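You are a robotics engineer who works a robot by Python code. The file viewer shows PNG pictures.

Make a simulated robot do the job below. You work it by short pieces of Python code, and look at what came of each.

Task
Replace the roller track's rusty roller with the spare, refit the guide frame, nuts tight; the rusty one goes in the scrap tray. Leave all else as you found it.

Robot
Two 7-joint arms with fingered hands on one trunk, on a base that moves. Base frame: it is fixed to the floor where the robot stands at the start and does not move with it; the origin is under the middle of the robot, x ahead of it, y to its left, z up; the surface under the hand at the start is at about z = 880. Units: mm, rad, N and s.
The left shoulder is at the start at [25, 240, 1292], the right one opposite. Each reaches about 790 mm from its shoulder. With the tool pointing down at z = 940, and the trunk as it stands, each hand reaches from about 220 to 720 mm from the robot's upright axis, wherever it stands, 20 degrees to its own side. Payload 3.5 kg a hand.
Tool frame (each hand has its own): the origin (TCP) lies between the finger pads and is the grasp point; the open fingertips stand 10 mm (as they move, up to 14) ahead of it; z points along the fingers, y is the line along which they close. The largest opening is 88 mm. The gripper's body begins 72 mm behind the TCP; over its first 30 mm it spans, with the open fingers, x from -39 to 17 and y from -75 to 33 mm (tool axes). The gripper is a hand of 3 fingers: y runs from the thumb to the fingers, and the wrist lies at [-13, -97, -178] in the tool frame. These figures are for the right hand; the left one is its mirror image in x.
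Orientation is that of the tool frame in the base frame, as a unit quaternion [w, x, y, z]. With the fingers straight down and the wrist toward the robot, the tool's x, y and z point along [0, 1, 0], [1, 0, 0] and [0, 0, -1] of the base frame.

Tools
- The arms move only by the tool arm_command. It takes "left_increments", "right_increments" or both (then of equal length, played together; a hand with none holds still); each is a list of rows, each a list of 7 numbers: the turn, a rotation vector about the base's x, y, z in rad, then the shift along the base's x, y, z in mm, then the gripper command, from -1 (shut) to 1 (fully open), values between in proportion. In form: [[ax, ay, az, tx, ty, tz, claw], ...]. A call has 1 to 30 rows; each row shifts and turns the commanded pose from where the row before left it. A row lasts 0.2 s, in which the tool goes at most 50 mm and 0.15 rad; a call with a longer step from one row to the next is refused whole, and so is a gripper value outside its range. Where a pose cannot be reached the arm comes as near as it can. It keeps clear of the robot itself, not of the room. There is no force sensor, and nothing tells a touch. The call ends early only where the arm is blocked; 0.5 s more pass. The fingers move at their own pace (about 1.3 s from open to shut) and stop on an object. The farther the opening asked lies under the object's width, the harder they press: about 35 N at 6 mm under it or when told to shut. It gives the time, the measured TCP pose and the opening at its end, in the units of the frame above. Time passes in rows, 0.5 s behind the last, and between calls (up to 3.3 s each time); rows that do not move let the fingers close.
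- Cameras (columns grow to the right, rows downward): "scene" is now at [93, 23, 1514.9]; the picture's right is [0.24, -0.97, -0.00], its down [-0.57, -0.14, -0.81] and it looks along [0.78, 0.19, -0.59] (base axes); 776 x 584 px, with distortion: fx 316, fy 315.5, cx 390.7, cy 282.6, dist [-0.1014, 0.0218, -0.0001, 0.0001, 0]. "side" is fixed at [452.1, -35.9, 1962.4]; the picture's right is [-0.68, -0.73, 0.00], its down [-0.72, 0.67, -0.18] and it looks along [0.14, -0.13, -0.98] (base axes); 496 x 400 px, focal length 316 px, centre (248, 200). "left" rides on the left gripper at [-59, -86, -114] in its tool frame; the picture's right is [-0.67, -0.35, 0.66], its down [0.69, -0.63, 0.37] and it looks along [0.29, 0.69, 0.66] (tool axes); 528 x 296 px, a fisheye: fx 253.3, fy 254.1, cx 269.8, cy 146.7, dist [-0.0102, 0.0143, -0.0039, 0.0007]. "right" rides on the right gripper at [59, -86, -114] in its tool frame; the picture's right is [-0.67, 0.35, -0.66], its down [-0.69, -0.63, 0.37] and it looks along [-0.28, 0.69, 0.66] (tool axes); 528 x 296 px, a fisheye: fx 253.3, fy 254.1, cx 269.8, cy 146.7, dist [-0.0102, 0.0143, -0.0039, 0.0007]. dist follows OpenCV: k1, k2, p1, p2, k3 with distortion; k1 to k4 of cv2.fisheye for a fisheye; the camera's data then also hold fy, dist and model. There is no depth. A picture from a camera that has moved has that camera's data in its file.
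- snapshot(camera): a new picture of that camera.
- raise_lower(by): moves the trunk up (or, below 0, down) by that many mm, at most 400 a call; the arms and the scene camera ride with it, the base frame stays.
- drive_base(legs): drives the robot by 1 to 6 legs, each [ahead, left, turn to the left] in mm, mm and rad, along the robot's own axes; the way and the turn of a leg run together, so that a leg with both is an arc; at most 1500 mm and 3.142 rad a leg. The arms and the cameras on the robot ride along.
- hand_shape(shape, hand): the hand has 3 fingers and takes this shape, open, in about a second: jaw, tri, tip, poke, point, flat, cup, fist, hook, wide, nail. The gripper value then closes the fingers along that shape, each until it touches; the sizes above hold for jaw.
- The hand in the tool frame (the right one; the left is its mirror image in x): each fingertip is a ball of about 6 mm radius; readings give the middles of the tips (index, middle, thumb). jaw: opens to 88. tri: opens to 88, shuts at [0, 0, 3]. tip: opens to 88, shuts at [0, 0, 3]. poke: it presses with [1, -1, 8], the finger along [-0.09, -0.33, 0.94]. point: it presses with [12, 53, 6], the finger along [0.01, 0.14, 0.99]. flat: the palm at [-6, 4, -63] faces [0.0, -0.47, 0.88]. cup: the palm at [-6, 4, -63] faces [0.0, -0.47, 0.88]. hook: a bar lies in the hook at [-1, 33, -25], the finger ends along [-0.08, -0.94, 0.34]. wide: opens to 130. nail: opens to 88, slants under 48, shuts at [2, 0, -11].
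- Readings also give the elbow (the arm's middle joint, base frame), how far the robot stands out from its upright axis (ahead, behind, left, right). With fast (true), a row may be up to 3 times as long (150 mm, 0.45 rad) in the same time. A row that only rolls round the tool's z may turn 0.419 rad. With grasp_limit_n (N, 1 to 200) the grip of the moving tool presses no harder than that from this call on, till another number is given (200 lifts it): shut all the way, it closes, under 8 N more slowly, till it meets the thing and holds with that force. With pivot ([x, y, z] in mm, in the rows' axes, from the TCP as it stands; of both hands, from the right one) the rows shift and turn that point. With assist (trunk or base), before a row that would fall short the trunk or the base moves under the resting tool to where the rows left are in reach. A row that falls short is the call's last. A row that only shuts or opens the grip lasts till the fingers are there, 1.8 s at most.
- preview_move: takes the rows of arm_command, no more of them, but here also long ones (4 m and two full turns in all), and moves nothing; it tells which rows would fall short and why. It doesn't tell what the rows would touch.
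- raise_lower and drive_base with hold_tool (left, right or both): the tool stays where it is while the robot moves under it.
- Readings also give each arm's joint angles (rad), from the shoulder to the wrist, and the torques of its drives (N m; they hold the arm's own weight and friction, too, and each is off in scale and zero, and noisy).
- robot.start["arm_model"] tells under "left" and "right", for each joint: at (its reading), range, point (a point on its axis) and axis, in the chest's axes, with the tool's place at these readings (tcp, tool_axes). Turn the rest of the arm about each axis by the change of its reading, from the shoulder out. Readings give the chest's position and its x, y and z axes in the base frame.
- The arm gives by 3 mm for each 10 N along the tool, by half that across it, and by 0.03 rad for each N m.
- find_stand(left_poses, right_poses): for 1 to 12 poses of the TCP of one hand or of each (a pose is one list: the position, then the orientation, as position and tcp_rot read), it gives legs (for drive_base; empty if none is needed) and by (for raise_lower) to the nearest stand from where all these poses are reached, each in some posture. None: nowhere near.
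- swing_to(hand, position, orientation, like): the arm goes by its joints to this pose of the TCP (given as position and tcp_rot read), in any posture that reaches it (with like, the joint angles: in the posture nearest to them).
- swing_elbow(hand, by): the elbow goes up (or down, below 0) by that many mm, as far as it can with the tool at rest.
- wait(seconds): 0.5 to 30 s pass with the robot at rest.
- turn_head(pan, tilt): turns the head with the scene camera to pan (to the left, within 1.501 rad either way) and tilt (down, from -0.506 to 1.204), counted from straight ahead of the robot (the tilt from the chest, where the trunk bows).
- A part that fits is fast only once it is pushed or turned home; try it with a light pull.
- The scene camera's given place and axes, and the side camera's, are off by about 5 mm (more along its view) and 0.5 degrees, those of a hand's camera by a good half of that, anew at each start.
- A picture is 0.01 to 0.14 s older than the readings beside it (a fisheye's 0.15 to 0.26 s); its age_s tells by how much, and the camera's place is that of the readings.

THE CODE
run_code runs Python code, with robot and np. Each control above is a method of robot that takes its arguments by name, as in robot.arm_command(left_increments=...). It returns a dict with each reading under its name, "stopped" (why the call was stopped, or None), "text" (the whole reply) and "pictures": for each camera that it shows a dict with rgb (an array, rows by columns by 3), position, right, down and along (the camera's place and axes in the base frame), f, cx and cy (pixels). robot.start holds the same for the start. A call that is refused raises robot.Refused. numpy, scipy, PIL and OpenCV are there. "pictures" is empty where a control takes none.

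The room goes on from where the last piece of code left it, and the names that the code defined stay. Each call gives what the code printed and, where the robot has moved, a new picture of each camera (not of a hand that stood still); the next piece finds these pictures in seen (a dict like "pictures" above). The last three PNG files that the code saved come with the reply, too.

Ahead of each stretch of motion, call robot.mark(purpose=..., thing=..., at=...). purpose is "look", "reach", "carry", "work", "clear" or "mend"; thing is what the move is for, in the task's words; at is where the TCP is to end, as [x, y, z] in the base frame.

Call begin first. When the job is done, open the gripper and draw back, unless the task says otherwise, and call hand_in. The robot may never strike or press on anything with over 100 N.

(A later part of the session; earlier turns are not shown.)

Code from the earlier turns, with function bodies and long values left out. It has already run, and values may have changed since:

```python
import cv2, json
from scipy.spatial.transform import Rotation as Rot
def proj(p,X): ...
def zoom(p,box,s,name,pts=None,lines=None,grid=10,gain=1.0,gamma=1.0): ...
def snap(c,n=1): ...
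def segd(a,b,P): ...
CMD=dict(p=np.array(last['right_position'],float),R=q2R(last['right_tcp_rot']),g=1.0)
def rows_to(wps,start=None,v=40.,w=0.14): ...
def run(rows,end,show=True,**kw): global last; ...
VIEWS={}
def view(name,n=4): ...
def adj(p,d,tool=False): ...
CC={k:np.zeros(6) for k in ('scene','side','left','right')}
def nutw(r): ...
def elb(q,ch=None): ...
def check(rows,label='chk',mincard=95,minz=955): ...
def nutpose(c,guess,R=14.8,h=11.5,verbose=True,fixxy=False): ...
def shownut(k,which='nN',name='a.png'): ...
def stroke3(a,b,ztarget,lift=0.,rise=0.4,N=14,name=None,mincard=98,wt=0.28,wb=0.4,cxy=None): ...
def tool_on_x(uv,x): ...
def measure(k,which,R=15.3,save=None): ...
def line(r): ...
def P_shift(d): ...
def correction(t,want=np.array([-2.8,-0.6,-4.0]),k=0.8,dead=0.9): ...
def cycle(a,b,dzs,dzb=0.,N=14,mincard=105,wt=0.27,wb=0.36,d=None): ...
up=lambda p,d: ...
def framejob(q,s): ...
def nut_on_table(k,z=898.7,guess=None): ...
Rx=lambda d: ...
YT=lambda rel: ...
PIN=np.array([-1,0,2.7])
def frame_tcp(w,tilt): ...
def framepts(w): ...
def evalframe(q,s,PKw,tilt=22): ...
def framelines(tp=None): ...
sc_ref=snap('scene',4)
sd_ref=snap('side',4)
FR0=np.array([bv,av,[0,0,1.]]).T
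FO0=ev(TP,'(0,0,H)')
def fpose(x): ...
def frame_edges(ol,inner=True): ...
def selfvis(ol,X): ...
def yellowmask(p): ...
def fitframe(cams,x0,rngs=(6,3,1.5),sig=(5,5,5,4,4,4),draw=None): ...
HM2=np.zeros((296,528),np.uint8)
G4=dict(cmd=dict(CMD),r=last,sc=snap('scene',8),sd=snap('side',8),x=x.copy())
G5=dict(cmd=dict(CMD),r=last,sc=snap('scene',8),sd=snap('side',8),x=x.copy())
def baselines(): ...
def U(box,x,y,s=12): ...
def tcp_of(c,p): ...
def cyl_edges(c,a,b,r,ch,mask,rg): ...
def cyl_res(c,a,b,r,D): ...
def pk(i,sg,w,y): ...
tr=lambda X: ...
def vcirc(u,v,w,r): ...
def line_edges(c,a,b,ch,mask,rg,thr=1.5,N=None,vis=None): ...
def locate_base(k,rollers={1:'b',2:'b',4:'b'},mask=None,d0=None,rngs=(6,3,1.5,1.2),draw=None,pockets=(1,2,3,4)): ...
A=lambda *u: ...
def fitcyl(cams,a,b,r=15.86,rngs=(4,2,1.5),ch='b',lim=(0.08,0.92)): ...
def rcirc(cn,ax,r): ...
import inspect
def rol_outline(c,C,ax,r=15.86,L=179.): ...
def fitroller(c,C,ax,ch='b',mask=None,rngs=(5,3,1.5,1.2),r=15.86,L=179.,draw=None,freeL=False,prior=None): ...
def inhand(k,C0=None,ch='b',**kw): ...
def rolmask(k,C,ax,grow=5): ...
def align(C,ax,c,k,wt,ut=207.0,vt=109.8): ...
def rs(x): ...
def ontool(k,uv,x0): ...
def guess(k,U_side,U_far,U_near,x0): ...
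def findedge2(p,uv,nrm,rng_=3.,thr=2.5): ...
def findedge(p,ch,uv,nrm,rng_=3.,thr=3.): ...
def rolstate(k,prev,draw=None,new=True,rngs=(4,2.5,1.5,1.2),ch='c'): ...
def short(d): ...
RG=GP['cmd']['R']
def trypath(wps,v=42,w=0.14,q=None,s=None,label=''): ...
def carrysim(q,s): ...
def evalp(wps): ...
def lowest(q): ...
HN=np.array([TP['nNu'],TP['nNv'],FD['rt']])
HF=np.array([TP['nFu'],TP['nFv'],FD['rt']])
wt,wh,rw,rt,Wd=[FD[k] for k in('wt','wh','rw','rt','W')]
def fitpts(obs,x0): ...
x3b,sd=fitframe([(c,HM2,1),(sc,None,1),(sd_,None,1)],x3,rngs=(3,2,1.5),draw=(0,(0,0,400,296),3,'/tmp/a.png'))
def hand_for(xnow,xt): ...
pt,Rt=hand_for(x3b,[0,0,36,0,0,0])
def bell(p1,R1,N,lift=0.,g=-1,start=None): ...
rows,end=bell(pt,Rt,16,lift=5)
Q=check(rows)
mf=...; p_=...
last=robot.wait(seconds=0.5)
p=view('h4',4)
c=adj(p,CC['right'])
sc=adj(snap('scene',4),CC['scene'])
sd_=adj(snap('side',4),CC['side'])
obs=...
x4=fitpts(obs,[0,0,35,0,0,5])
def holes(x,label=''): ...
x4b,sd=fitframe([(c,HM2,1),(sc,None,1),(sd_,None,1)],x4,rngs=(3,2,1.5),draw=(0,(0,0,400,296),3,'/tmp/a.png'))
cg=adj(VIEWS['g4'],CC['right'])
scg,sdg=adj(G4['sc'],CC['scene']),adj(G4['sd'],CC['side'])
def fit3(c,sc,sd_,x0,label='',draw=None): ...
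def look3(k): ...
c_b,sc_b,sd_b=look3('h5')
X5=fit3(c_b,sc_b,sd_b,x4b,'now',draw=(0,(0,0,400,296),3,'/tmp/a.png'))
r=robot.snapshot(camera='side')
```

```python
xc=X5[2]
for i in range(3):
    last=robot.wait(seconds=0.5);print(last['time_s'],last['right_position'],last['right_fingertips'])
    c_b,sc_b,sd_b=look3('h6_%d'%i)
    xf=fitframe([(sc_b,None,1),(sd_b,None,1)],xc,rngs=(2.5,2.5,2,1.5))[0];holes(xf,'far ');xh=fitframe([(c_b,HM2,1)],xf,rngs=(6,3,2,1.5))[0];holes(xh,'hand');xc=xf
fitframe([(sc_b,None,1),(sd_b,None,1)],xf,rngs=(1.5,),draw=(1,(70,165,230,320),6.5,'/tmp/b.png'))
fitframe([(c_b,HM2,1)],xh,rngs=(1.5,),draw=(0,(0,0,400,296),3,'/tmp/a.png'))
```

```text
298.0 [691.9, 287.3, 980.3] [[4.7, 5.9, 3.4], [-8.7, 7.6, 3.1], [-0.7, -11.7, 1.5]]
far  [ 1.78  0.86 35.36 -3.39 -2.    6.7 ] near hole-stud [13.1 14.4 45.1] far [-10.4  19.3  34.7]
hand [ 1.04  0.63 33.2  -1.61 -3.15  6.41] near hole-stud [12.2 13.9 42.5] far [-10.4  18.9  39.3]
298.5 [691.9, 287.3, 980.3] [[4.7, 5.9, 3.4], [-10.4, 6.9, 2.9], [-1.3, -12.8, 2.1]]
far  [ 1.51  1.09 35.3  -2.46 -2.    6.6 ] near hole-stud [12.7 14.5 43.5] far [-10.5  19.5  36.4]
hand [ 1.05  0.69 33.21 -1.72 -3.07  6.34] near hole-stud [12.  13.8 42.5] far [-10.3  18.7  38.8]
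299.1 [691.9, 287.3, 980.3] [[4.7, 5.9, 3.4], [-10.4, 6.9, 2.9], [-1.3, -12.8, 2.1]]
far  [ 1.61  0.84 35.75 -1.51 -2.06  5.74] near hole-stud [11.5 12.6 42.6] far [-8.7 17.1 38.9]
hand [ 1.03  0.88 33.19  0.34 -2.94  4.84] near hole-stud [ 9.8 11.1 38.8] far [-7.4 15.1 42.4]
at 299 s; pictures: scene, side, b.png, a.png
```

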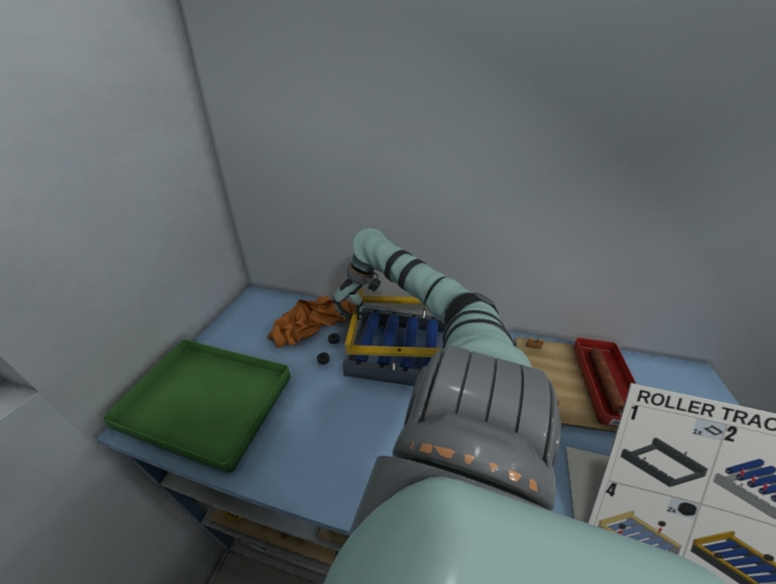

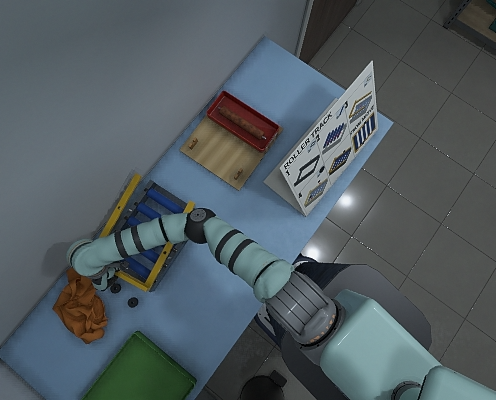

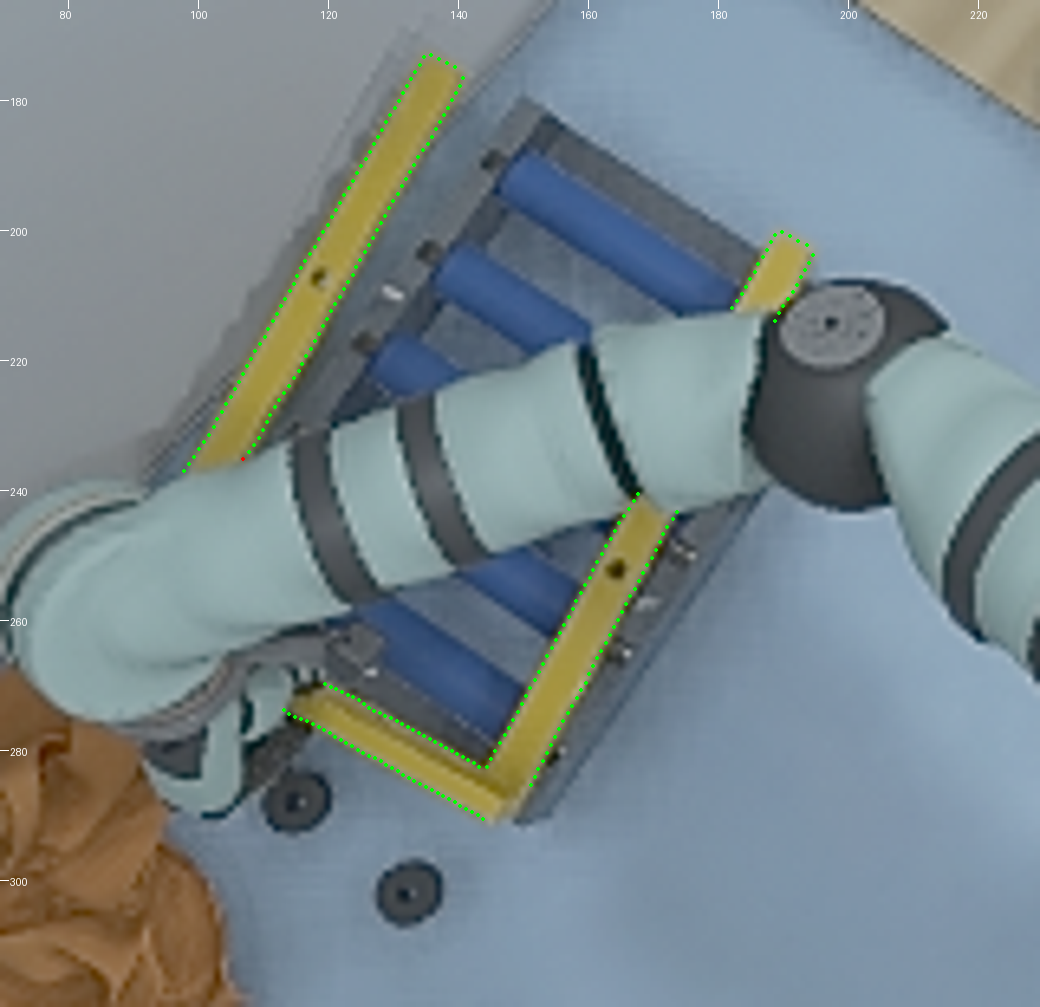

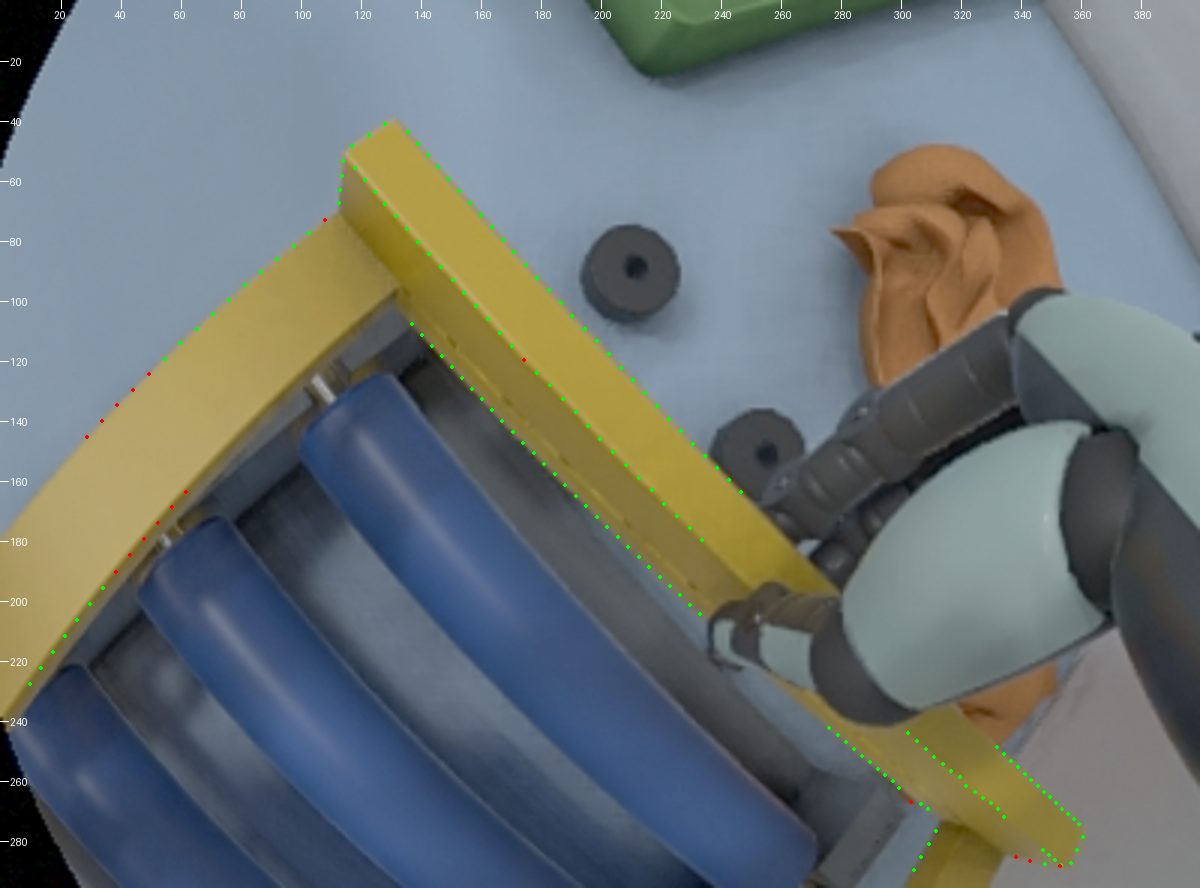

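```python
print(np.linalg.norm(sc_ref['position']-sc['position']),np.linalg.norm(sd_ref['position']-sd_['position']))
scr,sdr=(adj(sc_ref,CC['scene']),adj(sd_ref,CC['side'])) if np.linalg.norm(sd_ref['position']-sd_['position'])>3 else (sc_ref,sd_ref)
xr=fitframe([(scr,None,1),(sdr,None,1)],np.zeros(6),rngs=(2,2,1.5),draw=(1,(70,165,230,320),5,'/tmp/b.png'))[0];holes(xr,'seated far')
fitframe([(scr,None,1),(sdr,None,1)],xr,rngs=(1.5,),draw=(0,(310,240,490,400),5,'/tmp/c.png'))
sc5,sd5=adj(G5['sc'],CC['scene']),adj(G5['sd'],CC['side']);holes(fitframe([(sc5,None,1),(sd5,None,1)],G5['x'],rngs=(2,2,1.5))[0],'G5 far')
# do the fixed parts sit on the same pixels now as then?
def shift(a,b,box):
    A=a['rgb'].astype(np.float32).mean(2)[box[1]:box[3],box[0]:box[2]];B=b['rgb'].astype(np.float32).mean(2)[box[1]:box[3],box[0]:box[2]]
    W=np.eye(2,3,dtype=np.float32);cc,W=cv2.findTransformECC(A,B,W,cv2.MOTION_TRANSLATION,(3,100,1e-6),None,3);return W[:,2].round(2),round(cc,3)
for nm,ref in (('ref',scr),('G4',scg)):
    for box,X in (((200,335,295,390),(560,400,900)),((340,368,412,385),(600,160,890))):
        print(nm,shift(ref,sc_b,box),'predicted',(proj(sc_b,np.array([X],float))-proj(ref,np.array([X],float))).round(2))
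print(shift(sdr,sd_b,(100,330,200,399)))
```

```text
3.508129019408426 7.6035961001593755
seated far [ 1.08  1.62 -0.42  0.07 -0.46 -0.61] near hole-stud [0.1 0.4 0.4] far [ 2.3 -0.2  1.1]
G5 far [ 1.05  0.62 39.36 -0.92  0.26 -1.37] near hole-stud [-1.4 -2.4 40.5] far [ 3.3 -3.8 37. ]
ref (array([0.08, 0.06], dtype=float32), 0.998) predicted [[-0.03  0.03]]
ref (array([1.03, 0.17], dtype=float32), 0.873) predicted [[0.03 0.06]]
G4 (array([0.13, 0.02], dtype=float32), 0.997) predicted [[0. 0.]]
G4 (array([0.25, 0.19], dtype=float32), 0.93) predicted [[0. 0.]]
(array([ 0.06, -0.02], dtype=float32), 0.997)
at 299 s; pictures: b.png, c.png
```

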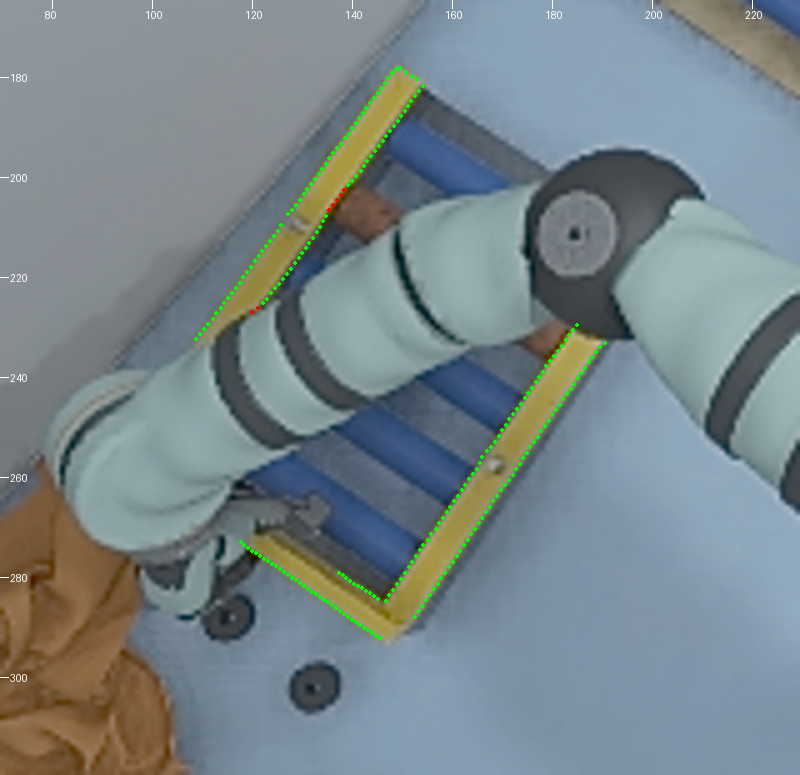

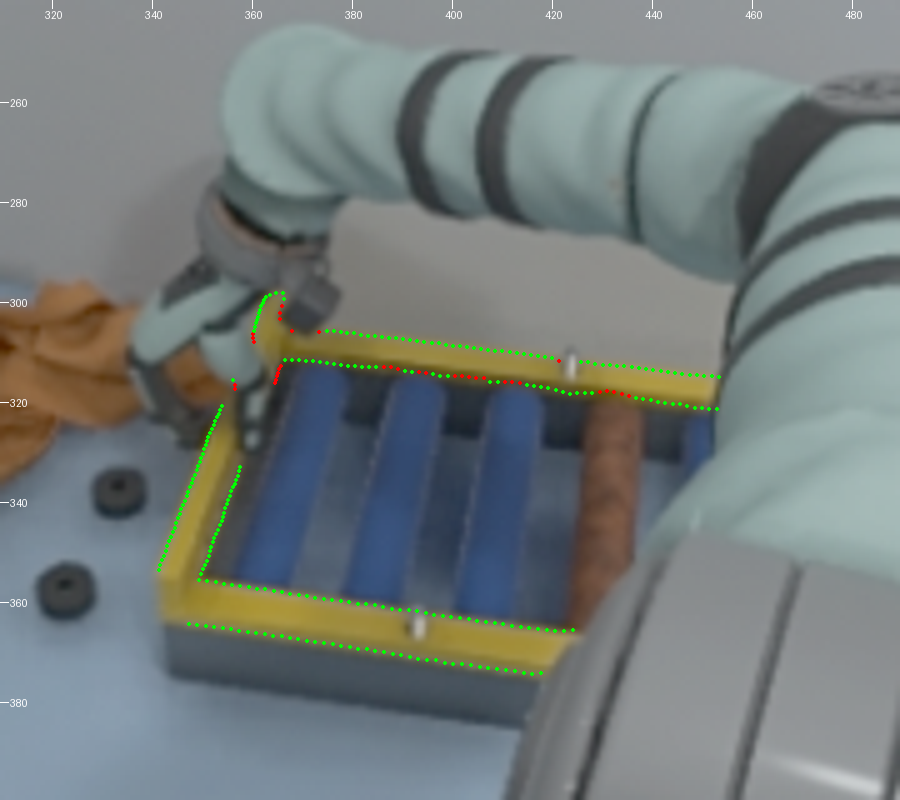

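```python
xn=np.array([1.6,0.9,35.5,-2.0,-2.05,6.1]);XT=np.array([1.15,0.6,28.,0.5,0,0])
pt,Rt=hand_for(xn,XT);print(pt-CMD['p'],np.degrees(Rot.from_matrix(Rt@CMD['R'].T).as_rotvec()))
rows,end=bell(pt,Rt,10,lift=2);check(rows);run(rows,end)
def fstate(k,x0,draw=True):
    c_b,sc_b,sd_b=look3(k);VIEWS[k]['far']=(sc_b,sd_b)
    xf=fitframe([(sc_b,None,1),(sd_b,None,1)],x0,rngs=(2.5,2.5,2.5,2,1.5))[0];holes(xf,'far ');xh=fitframe([(c_b,HM2,1)],xf,rngs=(6,3,2,1.5))[0];holes(xh,'hand')
    if draw:
        fitframe([(sc_b,None,1),(sd_b,None,1)],xf,rngs=(1.5,),draw=(1,(90,170,220,300),8,'/tmp/b.png'))
        zoom(sc_b,(330,280,460,390),9,'/tmp/c.png',gamma=0.7)
    return xf,xh
xf,xh=fstate('h7',XT)
```

```text
[-0.004  0.372 -7.332] [ 2.622 -1.919 -6.091]
chk card 244 elbow zmin 1153 elbow0 [ 592.   -7. 1162.] elbow1 [ 589.  -22. 1153.] limit margin j5 1.05
t 301.9 stopped None pos [692.3, 285.9, 973.4] gap 3.5
 yaw(rel) 90.49 z axis [ 0.097 -0.221 -0.97 ] elbow [589.4, -20.7, 1155.2]
 q [-0.035, 1.077, 0.332, 1.325, 1.705, -1.59, -0.169] tau [4.92, 14.75, 5.93, 2.42, 0.16, 0.15, 0.0]
 tips [[4.7, 5.9, 3.4], [-10.4, 6.9, 2.9], [-0.1, -11.9, 1.9]] base [76.6, -73.0, 1.604] chest [80.4, -93.8, 1290.7]
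 cmd [690.183 286.804 974.579] err [ 2.117 -0.904 -1.179] [0.091 0.102 0.324]
far  [ 2.11  0.25 28.41  1.19 -0.58 -0.68] near hole-stud [ 1.1 -0.8 27.5] far [ 3.4 -1.5 32.2]
hand [ 1.95 -1.12 26.22  3.09 -1.02 -1.32] near hole-stud [-0.1 -2.8 22.8] far [ 4.4 -4.5 34.6]
at 302 s; pictures: scene, right, side, b.png, c.png
```

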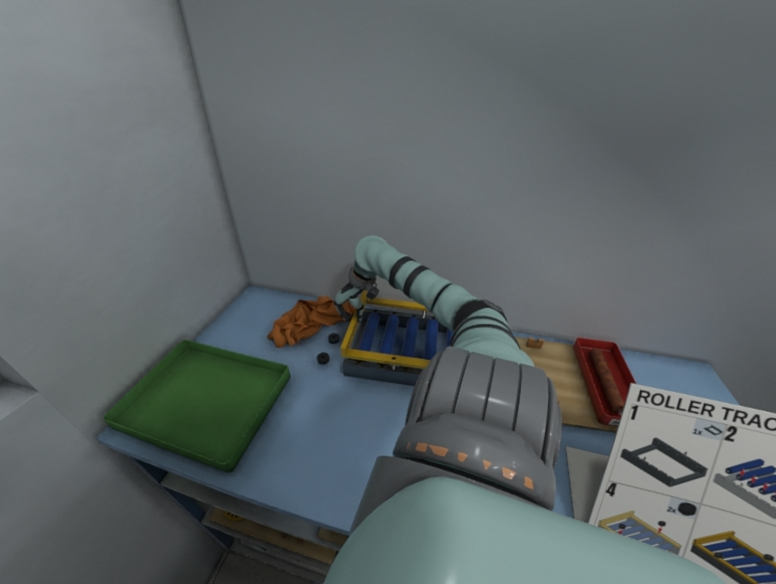

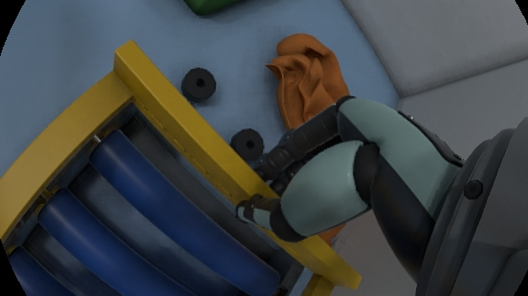

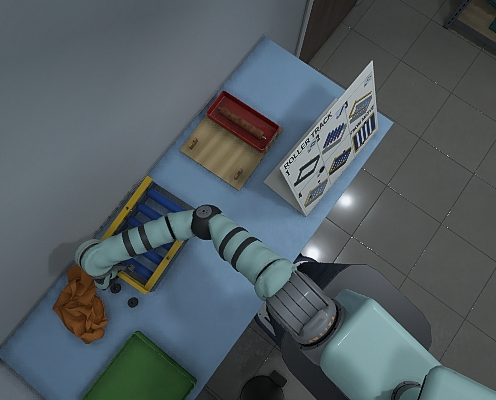

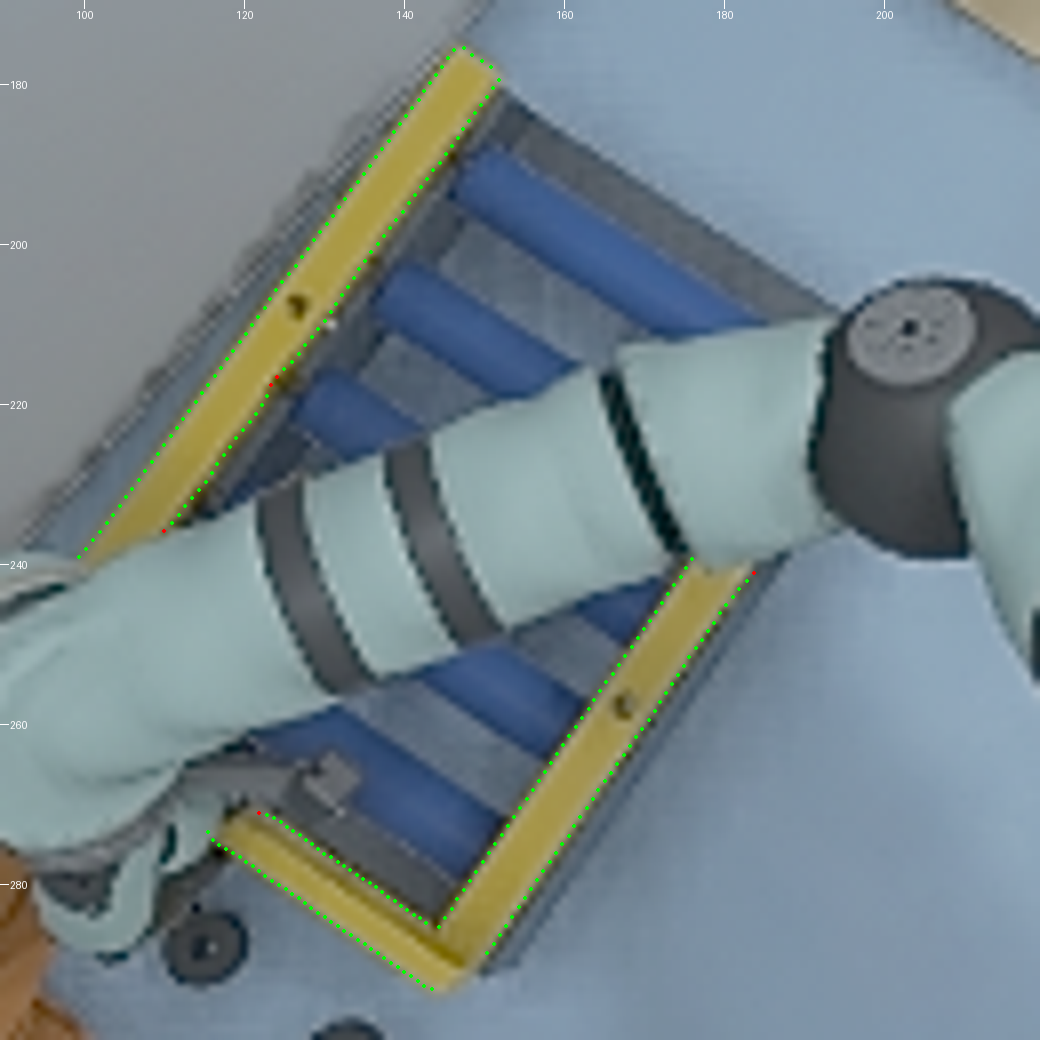

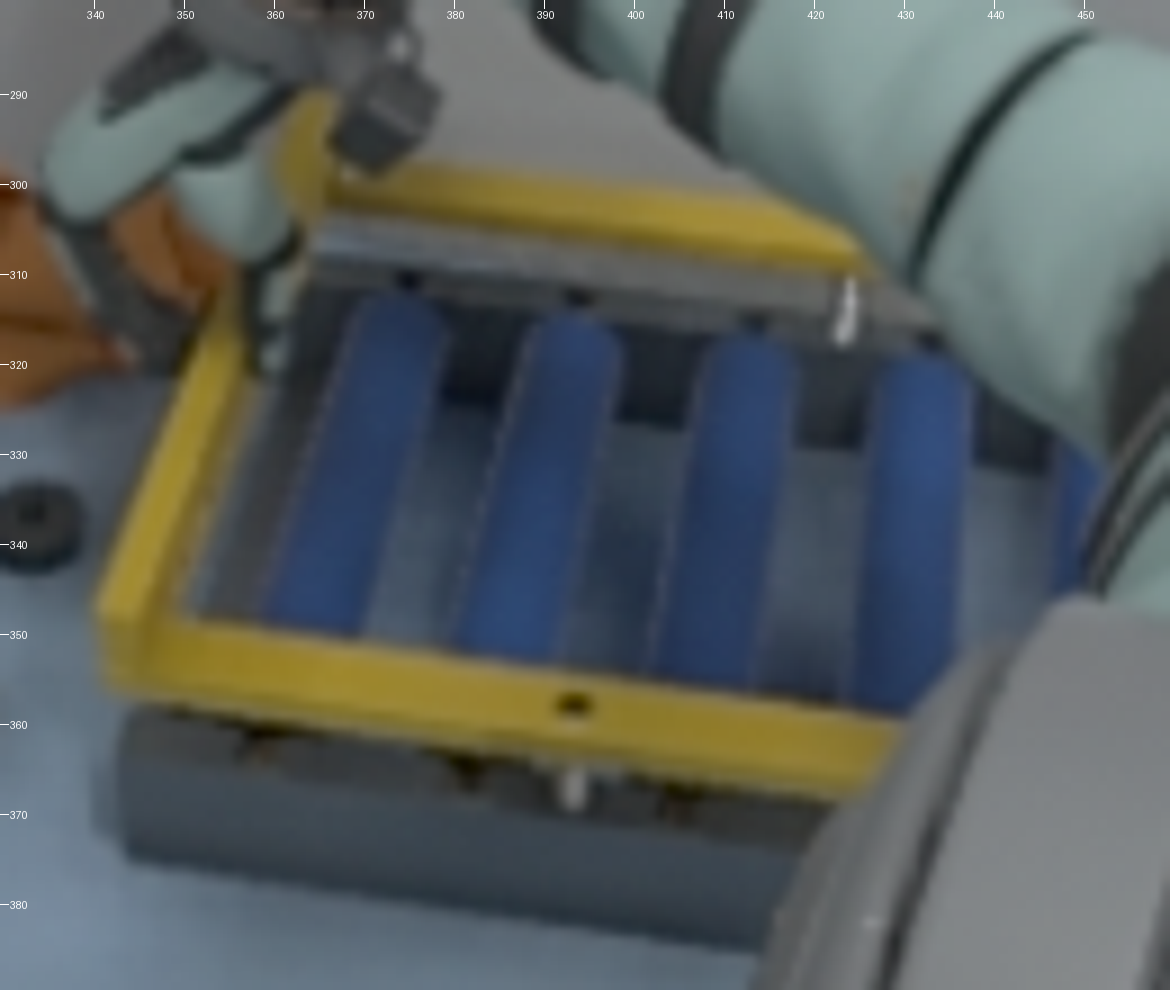

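```python
XT=np.array([1.15,0.6,26.5,1.19,-0.58,0.0])
pt,Rt=hand_for(xf,XT);print(pt-CMD['p'],np.degrees(Rot.from_matrix(Rt@CMD['R'].T).as_rotvec()))
r1,e1=bell(pt,Rt,3);r2,e2=rows_to([(pt+[0,0,-6],Rt,-1,2.)],start=e1);check(r1+r2);run(r1+r2,e2)
xf,xh=fstate('h8',XT-[0,0,6,0,0,0])
```

```text
[ 0.06   1.009 -1.914] [-0.005 -0.002  0.683]
chk card 243 elbow zmin 1150 elbow0 [ 589.  -23. 1154.] elbow1 [ 587.  -21. 1150.] limit margin j1 1.12
t 303.4 stopped None pos [689.7, 286.3, 964.3] gap 3.5
 yaw(rel) 90.97 z axis [ 0.099 -0.223 -0.97 ] elbow [584.9, -20.0, 1152.3]
 q [-0.028, 1.063, 0.323, 1.311, 1.693, -1.578, -0.195] tau [5.12, 13.87, 6.06, 2.46, 0.12, 0.19, -0.01]
 tips [[4.7, 5.9, 3.4], [-10.4, 6.9, 2.9], [-0.1, -11.9, 1.9]] base [76.6, -73.0, 1.604] chest [80.4, -93.9, 1290.7]
 cmd [690.242 287.813 966.666] err [-0.542 -1.513 -2.366] [-0.046  0.14   0.103]
far  [ 1.49 -0.38 20.74  1.15 -0.77 -0.17] near hole-stud [ 1.4 -0.4 20.3] far [ 2.  -0.6 25.1]
hand [ 0.31 -0.42 17.3   3.19 -0.91 -0.8 ] near hole-stud [-0.8 -1.  13.5] far [ 1.9 -2.1 25.5]
at 303 s; pictures: scene, right, side, b.png, c.png
```

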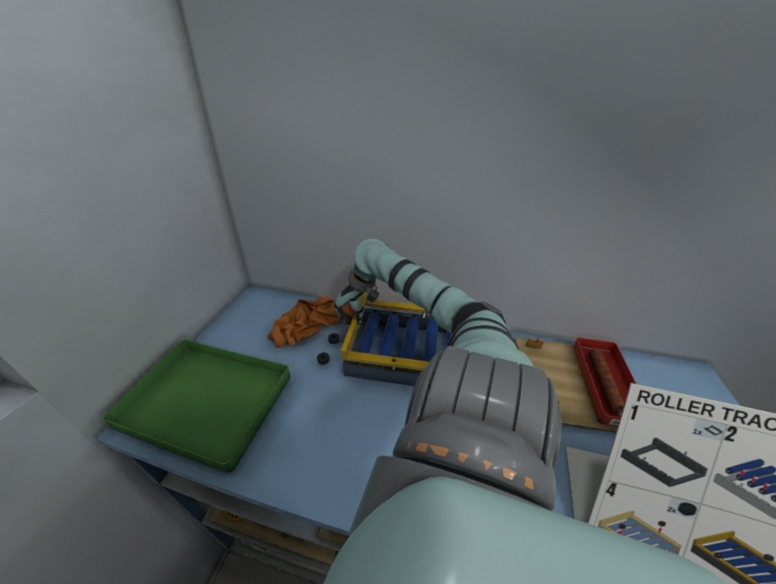

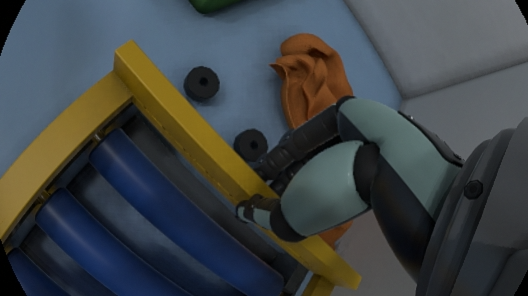

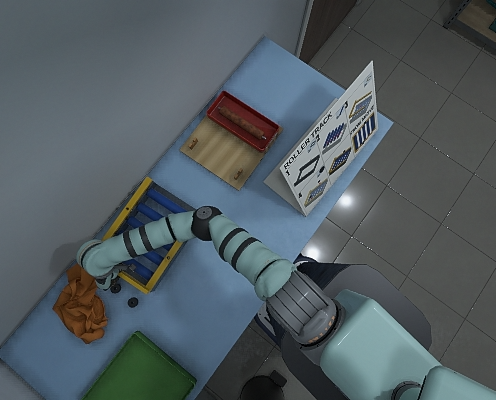

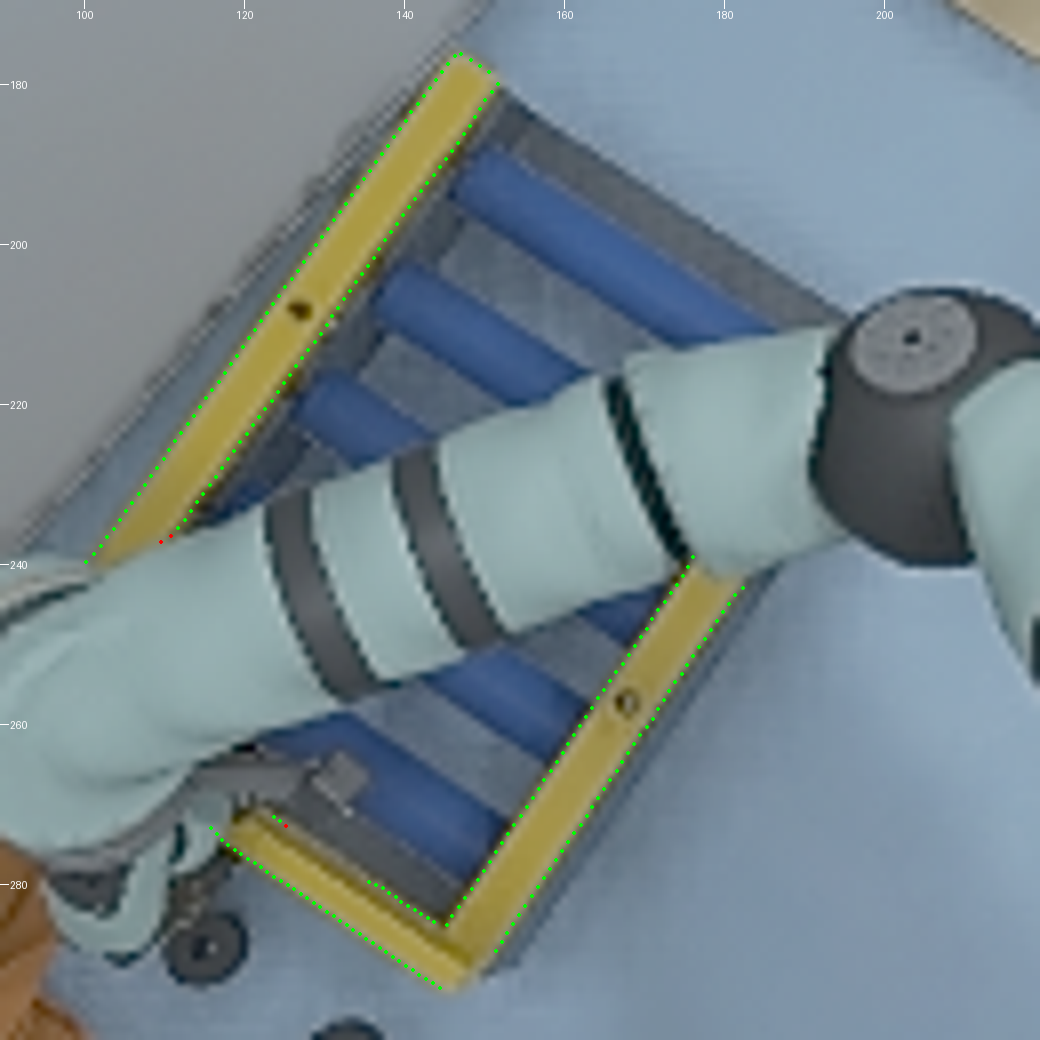

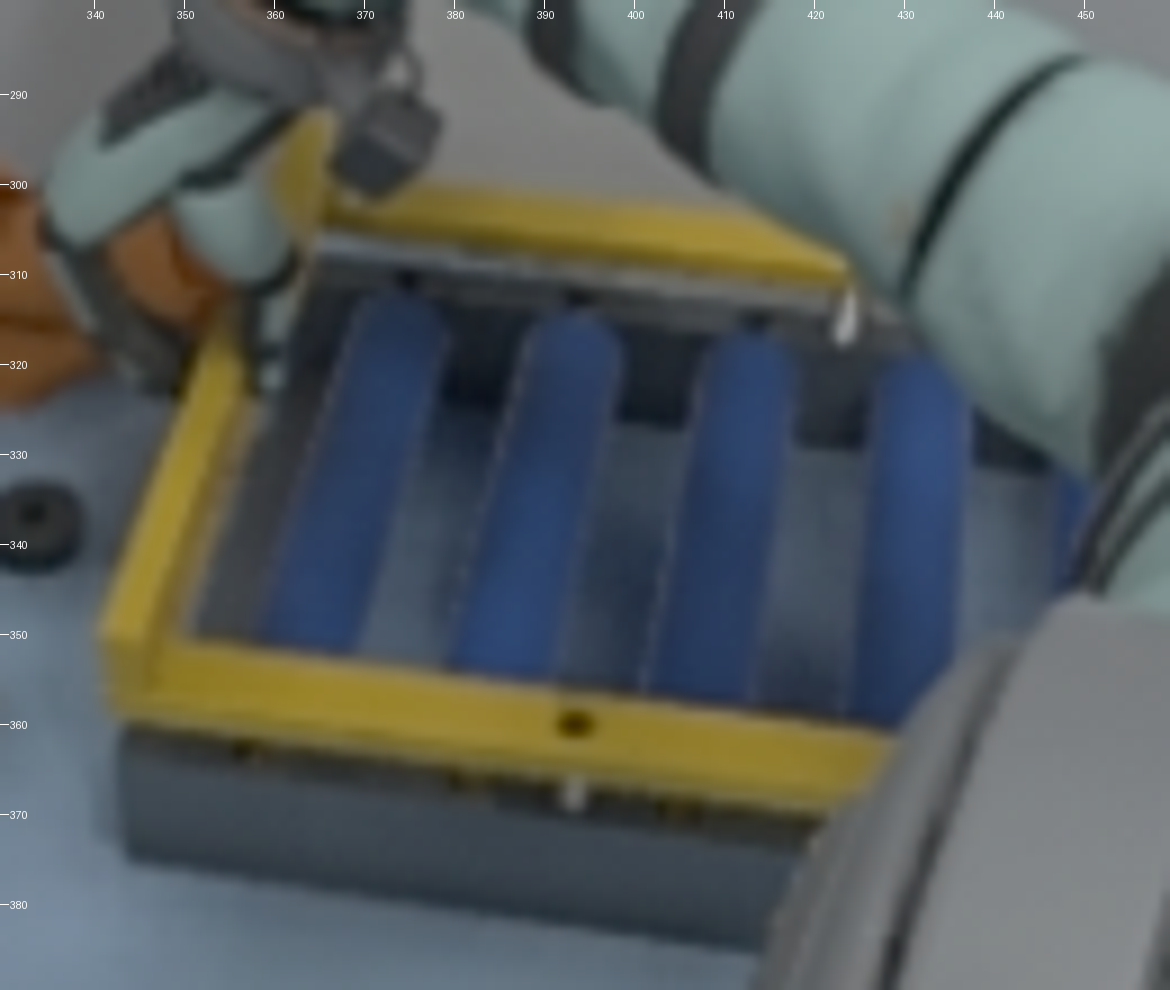

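```python
XT=np.array([1.15,0.5,19.5,1.0,-0.7,0.0])
pt,Rt=hand_for(xf,XT);r1,e1=bell(pt,Rt,2)
XT2=np.array([1.15,0.5,11.5,0.1,-0.2,0.0]);p2,R2=hand_for(xf,XT2)
r2,e2=rows_to([(p2,R2,-1,2.1)],start=e1);check(r1+r2);run(r1+r2,e2)
xf,xh=fstate('h9',XT2)
```

```text
chk card 244 elbow zmin 1145 elbow0 [ 587.  -22. 1150.] elbow1 [ 585.  -19. 1146.] limit margin j1 1.13
t 304.9 stopped None pos [692.3, 287.8, 955.0] gap 3.5
 yaw(rel) 91.25 z axis [ 0.072 -0.217 -0.974] elbow [581.9, -19.1, 1147.3]
 q [-0.012, 1.045, 0.321, 1.265, 1.702, -1.567, -0.236] tau [5.23, 14.27, 5.93, 2.82, 0.2, 0.13, 0.03]
 tips [[4.7, 5.9, 3.4], [-10.4, 6.9, 2.9], [-0.1, -11.9, 1.9]] base [76.6, -73.0, 1.604] chest [80.4, -93.8, 1290.7]
 cmd [691.034 288.342 957.493] err [ 1.266 -0.542 -2.493] [ 0.026  0.546 -0.119]
far  [ 1.22  1.07 10.21 -0.01 -0.08 -0.25] near hole-stud [ 0.8  0.6 10.4] far [ 1.7  0.3 10.4]
hand [ 0.14 -0.97  9.06  1.8  -0.24 -0.78] near hole-stud [-1.1 -2.   6.4] far [ 1.5 -2.8 12.9]
at 305 s; pictures: scene, right, side, b.png, c.png
```

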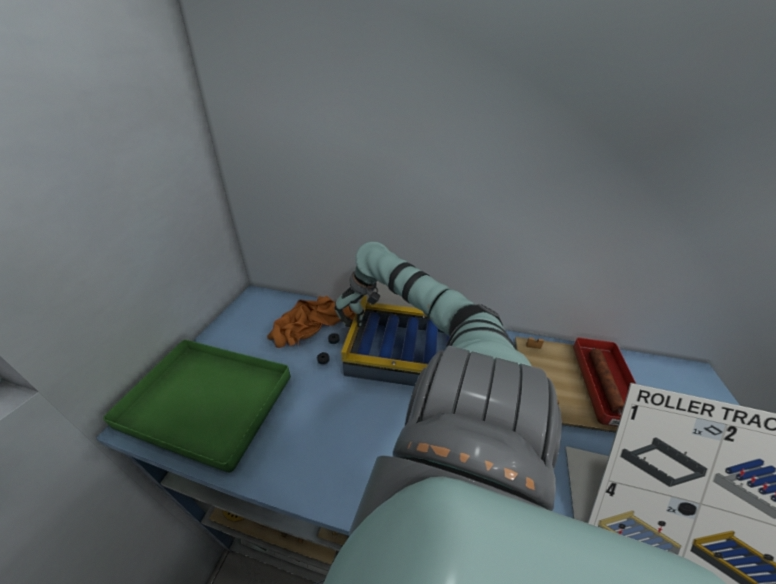

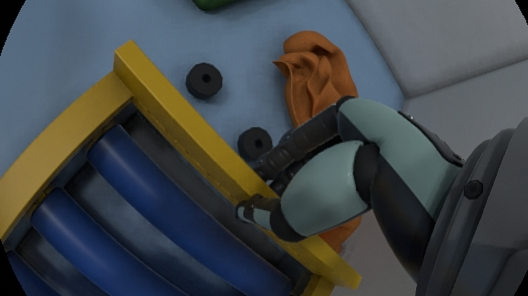

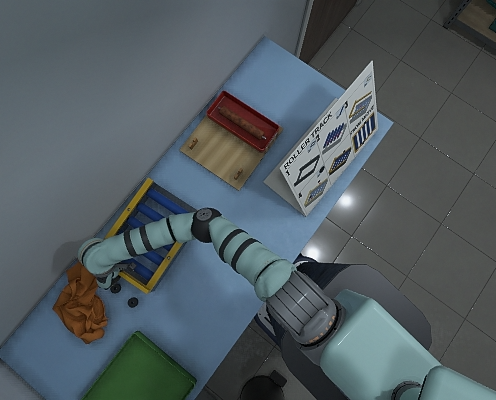

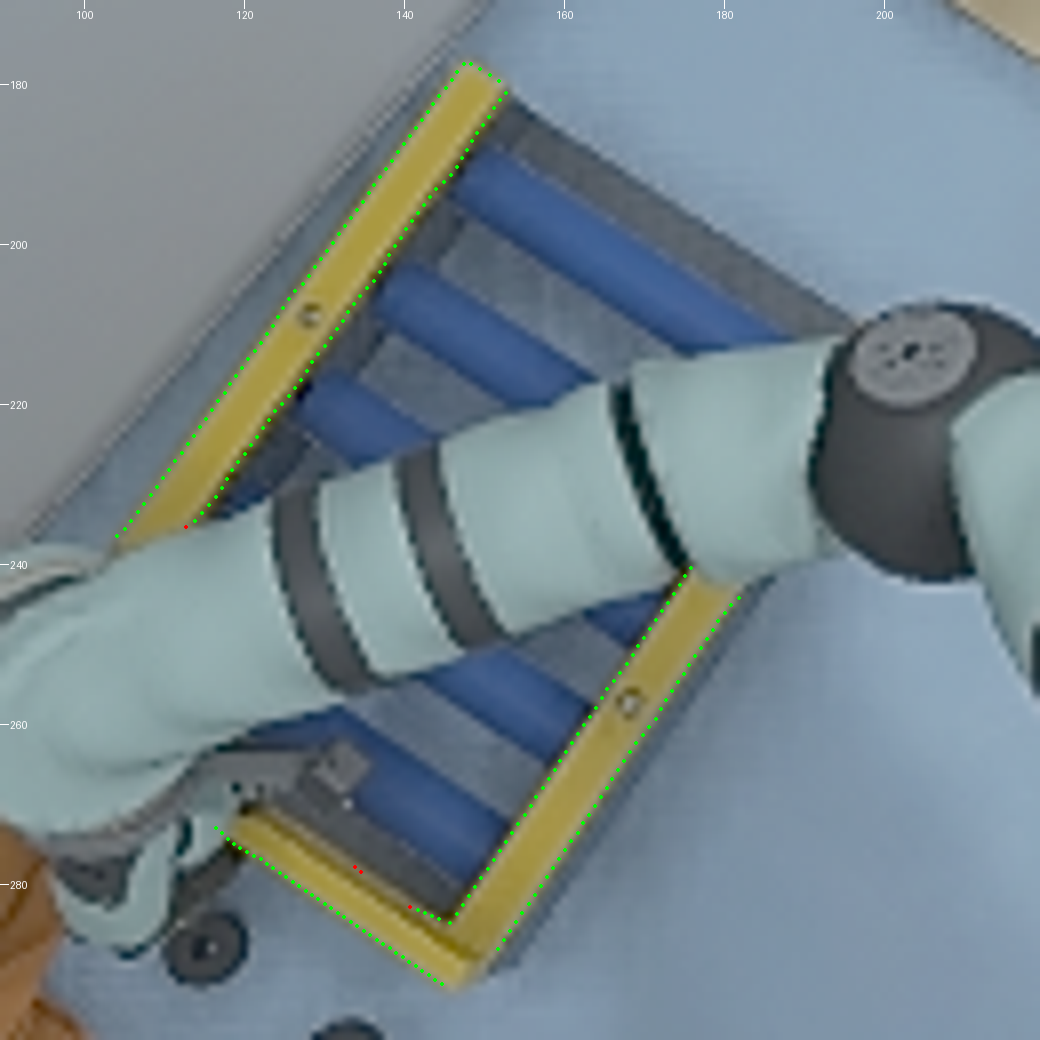

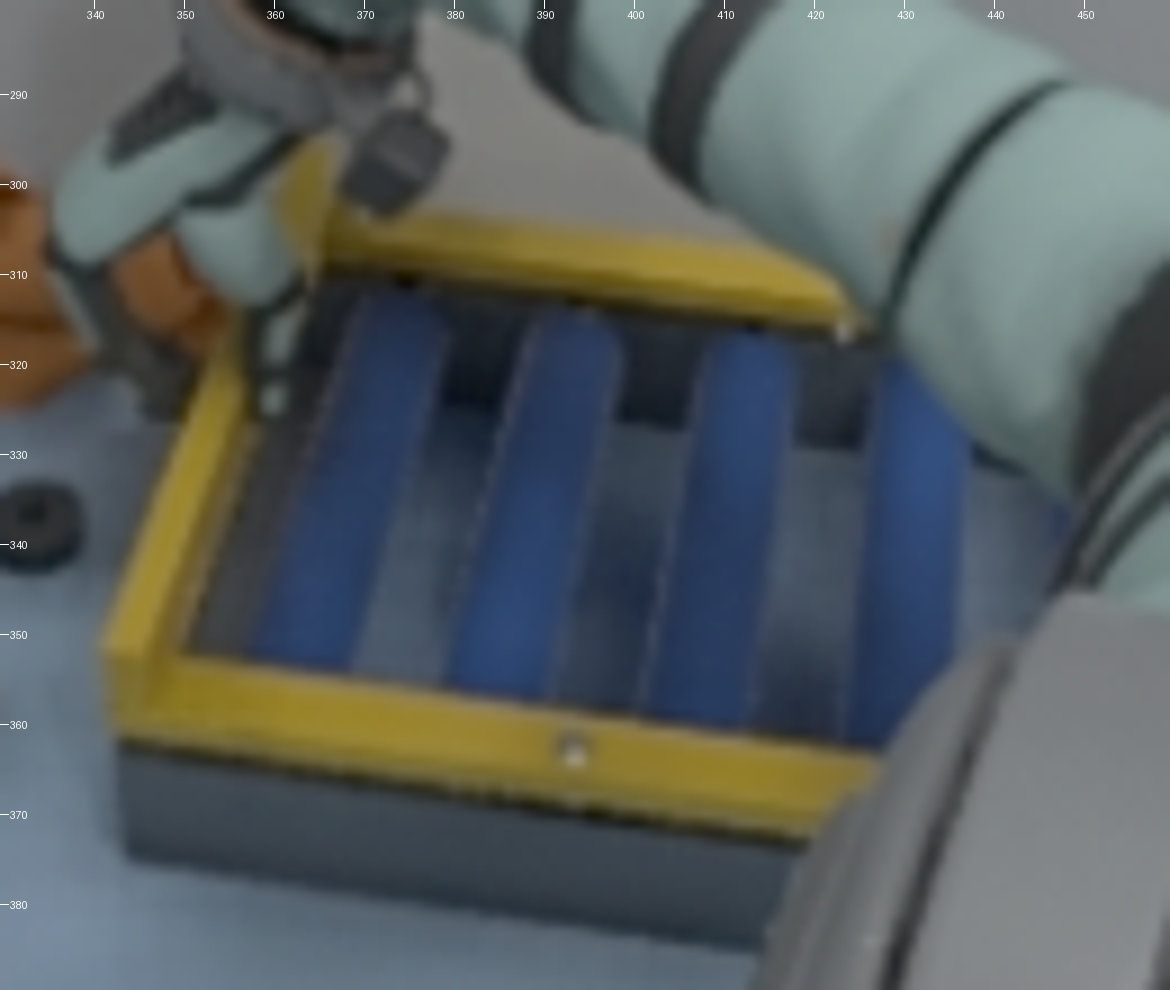

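```python
rows=[[0,0,0,0,0,dz,-1] for dz in(-3.5,-4,-3,-1.5)]
run(rows,dict(p=CMD['p']+[0,0,-12],R=CMD['R'],g=-1))
xf,xh=fstate('h10',[1.1,0.6,0,0,0,0])
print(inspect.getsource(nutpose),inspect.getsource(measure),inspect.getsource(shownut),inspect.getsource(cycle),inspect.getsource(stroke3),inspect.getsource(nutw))
```

```text
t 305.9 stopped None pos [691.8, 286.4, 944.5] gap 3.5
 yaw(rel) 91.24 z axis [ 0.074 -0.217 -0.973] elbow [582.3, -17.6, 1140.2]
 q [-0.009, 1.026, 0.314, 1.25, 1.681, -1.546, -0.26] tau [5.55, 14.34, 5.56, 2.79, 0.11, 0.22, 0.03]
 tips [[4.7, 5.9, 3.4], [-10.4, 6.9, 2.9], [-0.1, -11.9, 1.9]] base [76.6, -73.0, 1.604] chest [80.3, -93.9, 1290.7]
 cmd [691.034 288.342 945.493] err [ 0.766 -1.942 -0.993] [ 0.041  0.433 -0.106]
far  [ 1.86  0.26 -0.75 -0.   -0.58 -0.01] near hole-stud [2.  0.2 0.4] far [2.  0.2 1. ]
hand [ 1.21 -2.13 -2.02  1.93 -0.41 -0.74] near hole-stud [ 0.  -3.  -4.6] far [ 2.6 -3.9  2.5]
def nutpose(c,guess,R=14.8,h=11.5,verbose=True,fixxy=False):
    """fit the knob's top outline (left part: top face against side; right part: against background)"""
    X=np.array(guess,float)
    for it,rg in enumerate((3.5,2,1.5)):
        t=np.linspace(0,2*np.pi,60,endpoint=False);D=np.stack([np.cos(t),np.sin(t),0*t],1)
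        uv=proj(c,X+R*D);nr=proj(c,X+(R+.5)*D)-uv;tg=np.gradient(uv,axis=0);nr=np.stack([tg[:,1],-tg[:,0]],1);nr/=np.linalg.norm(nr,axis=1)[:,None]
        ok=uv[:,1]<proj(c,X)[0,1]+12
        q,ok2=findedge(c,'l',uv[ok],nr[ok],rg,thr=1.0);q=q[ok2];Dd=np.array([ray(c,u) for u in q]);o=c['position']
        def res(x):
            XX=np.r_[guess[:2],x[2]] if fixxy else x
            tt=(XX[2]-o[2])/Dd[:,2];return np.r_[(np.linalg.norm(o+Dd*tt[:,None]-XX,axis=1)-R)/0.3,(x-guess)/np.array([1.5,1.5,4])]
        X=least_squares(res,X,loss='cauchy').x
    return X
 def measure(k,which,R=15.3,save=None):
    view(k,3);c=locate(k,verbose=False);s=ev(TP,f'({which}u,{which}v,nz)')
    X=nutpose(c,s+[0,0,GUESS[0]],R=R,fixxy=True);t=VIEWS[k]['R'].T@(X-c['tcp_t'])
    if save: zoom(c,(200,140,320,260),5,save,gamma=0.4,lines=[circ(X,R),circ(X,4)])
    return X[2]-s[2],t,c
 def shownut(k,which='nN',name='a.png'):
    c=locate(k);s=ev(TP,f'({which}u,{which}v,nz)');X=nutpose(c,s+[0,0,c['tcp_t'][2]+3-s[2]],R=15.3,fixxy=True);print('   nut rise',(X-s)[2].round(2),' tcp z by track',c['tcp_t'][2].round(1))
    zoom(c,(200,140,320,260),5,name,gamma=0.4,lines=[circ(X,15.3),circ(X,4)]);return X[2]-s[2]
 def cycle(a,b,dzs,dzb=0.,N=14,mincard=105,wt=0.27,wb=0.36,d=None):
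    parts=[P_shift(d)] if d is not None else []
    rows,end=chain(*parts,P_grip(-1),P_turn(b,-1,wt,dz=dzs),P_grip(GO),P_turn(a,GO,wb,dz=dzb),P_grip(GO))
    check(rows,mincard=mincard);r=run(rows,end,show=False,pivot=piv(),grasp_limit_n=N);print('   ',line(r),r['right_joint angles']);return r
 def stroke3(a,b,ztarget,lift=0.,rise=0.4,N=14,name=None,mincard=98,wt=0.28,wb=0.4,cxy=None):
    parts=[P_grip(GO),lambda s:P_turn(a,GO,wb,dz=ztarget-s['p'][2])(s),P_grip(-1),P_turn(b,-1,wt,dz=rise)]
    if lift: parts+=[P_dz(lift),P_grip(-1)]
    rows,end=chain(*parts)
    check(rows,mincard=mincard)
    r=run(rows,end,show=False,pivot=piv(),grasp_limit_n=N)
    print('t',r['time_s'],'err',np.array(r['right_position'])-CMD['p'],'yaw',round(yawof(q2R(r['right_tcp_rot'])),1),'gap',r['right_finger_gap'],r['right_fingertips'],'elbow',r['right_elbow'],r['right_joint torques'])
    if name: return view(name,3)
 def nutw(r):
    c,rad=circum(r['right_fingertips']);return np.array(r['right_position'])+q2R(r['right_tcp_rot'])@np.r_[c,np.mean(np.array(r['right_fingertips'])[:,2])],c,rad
at 306 s; pictures: scene, right, side, b.png, c.png
```

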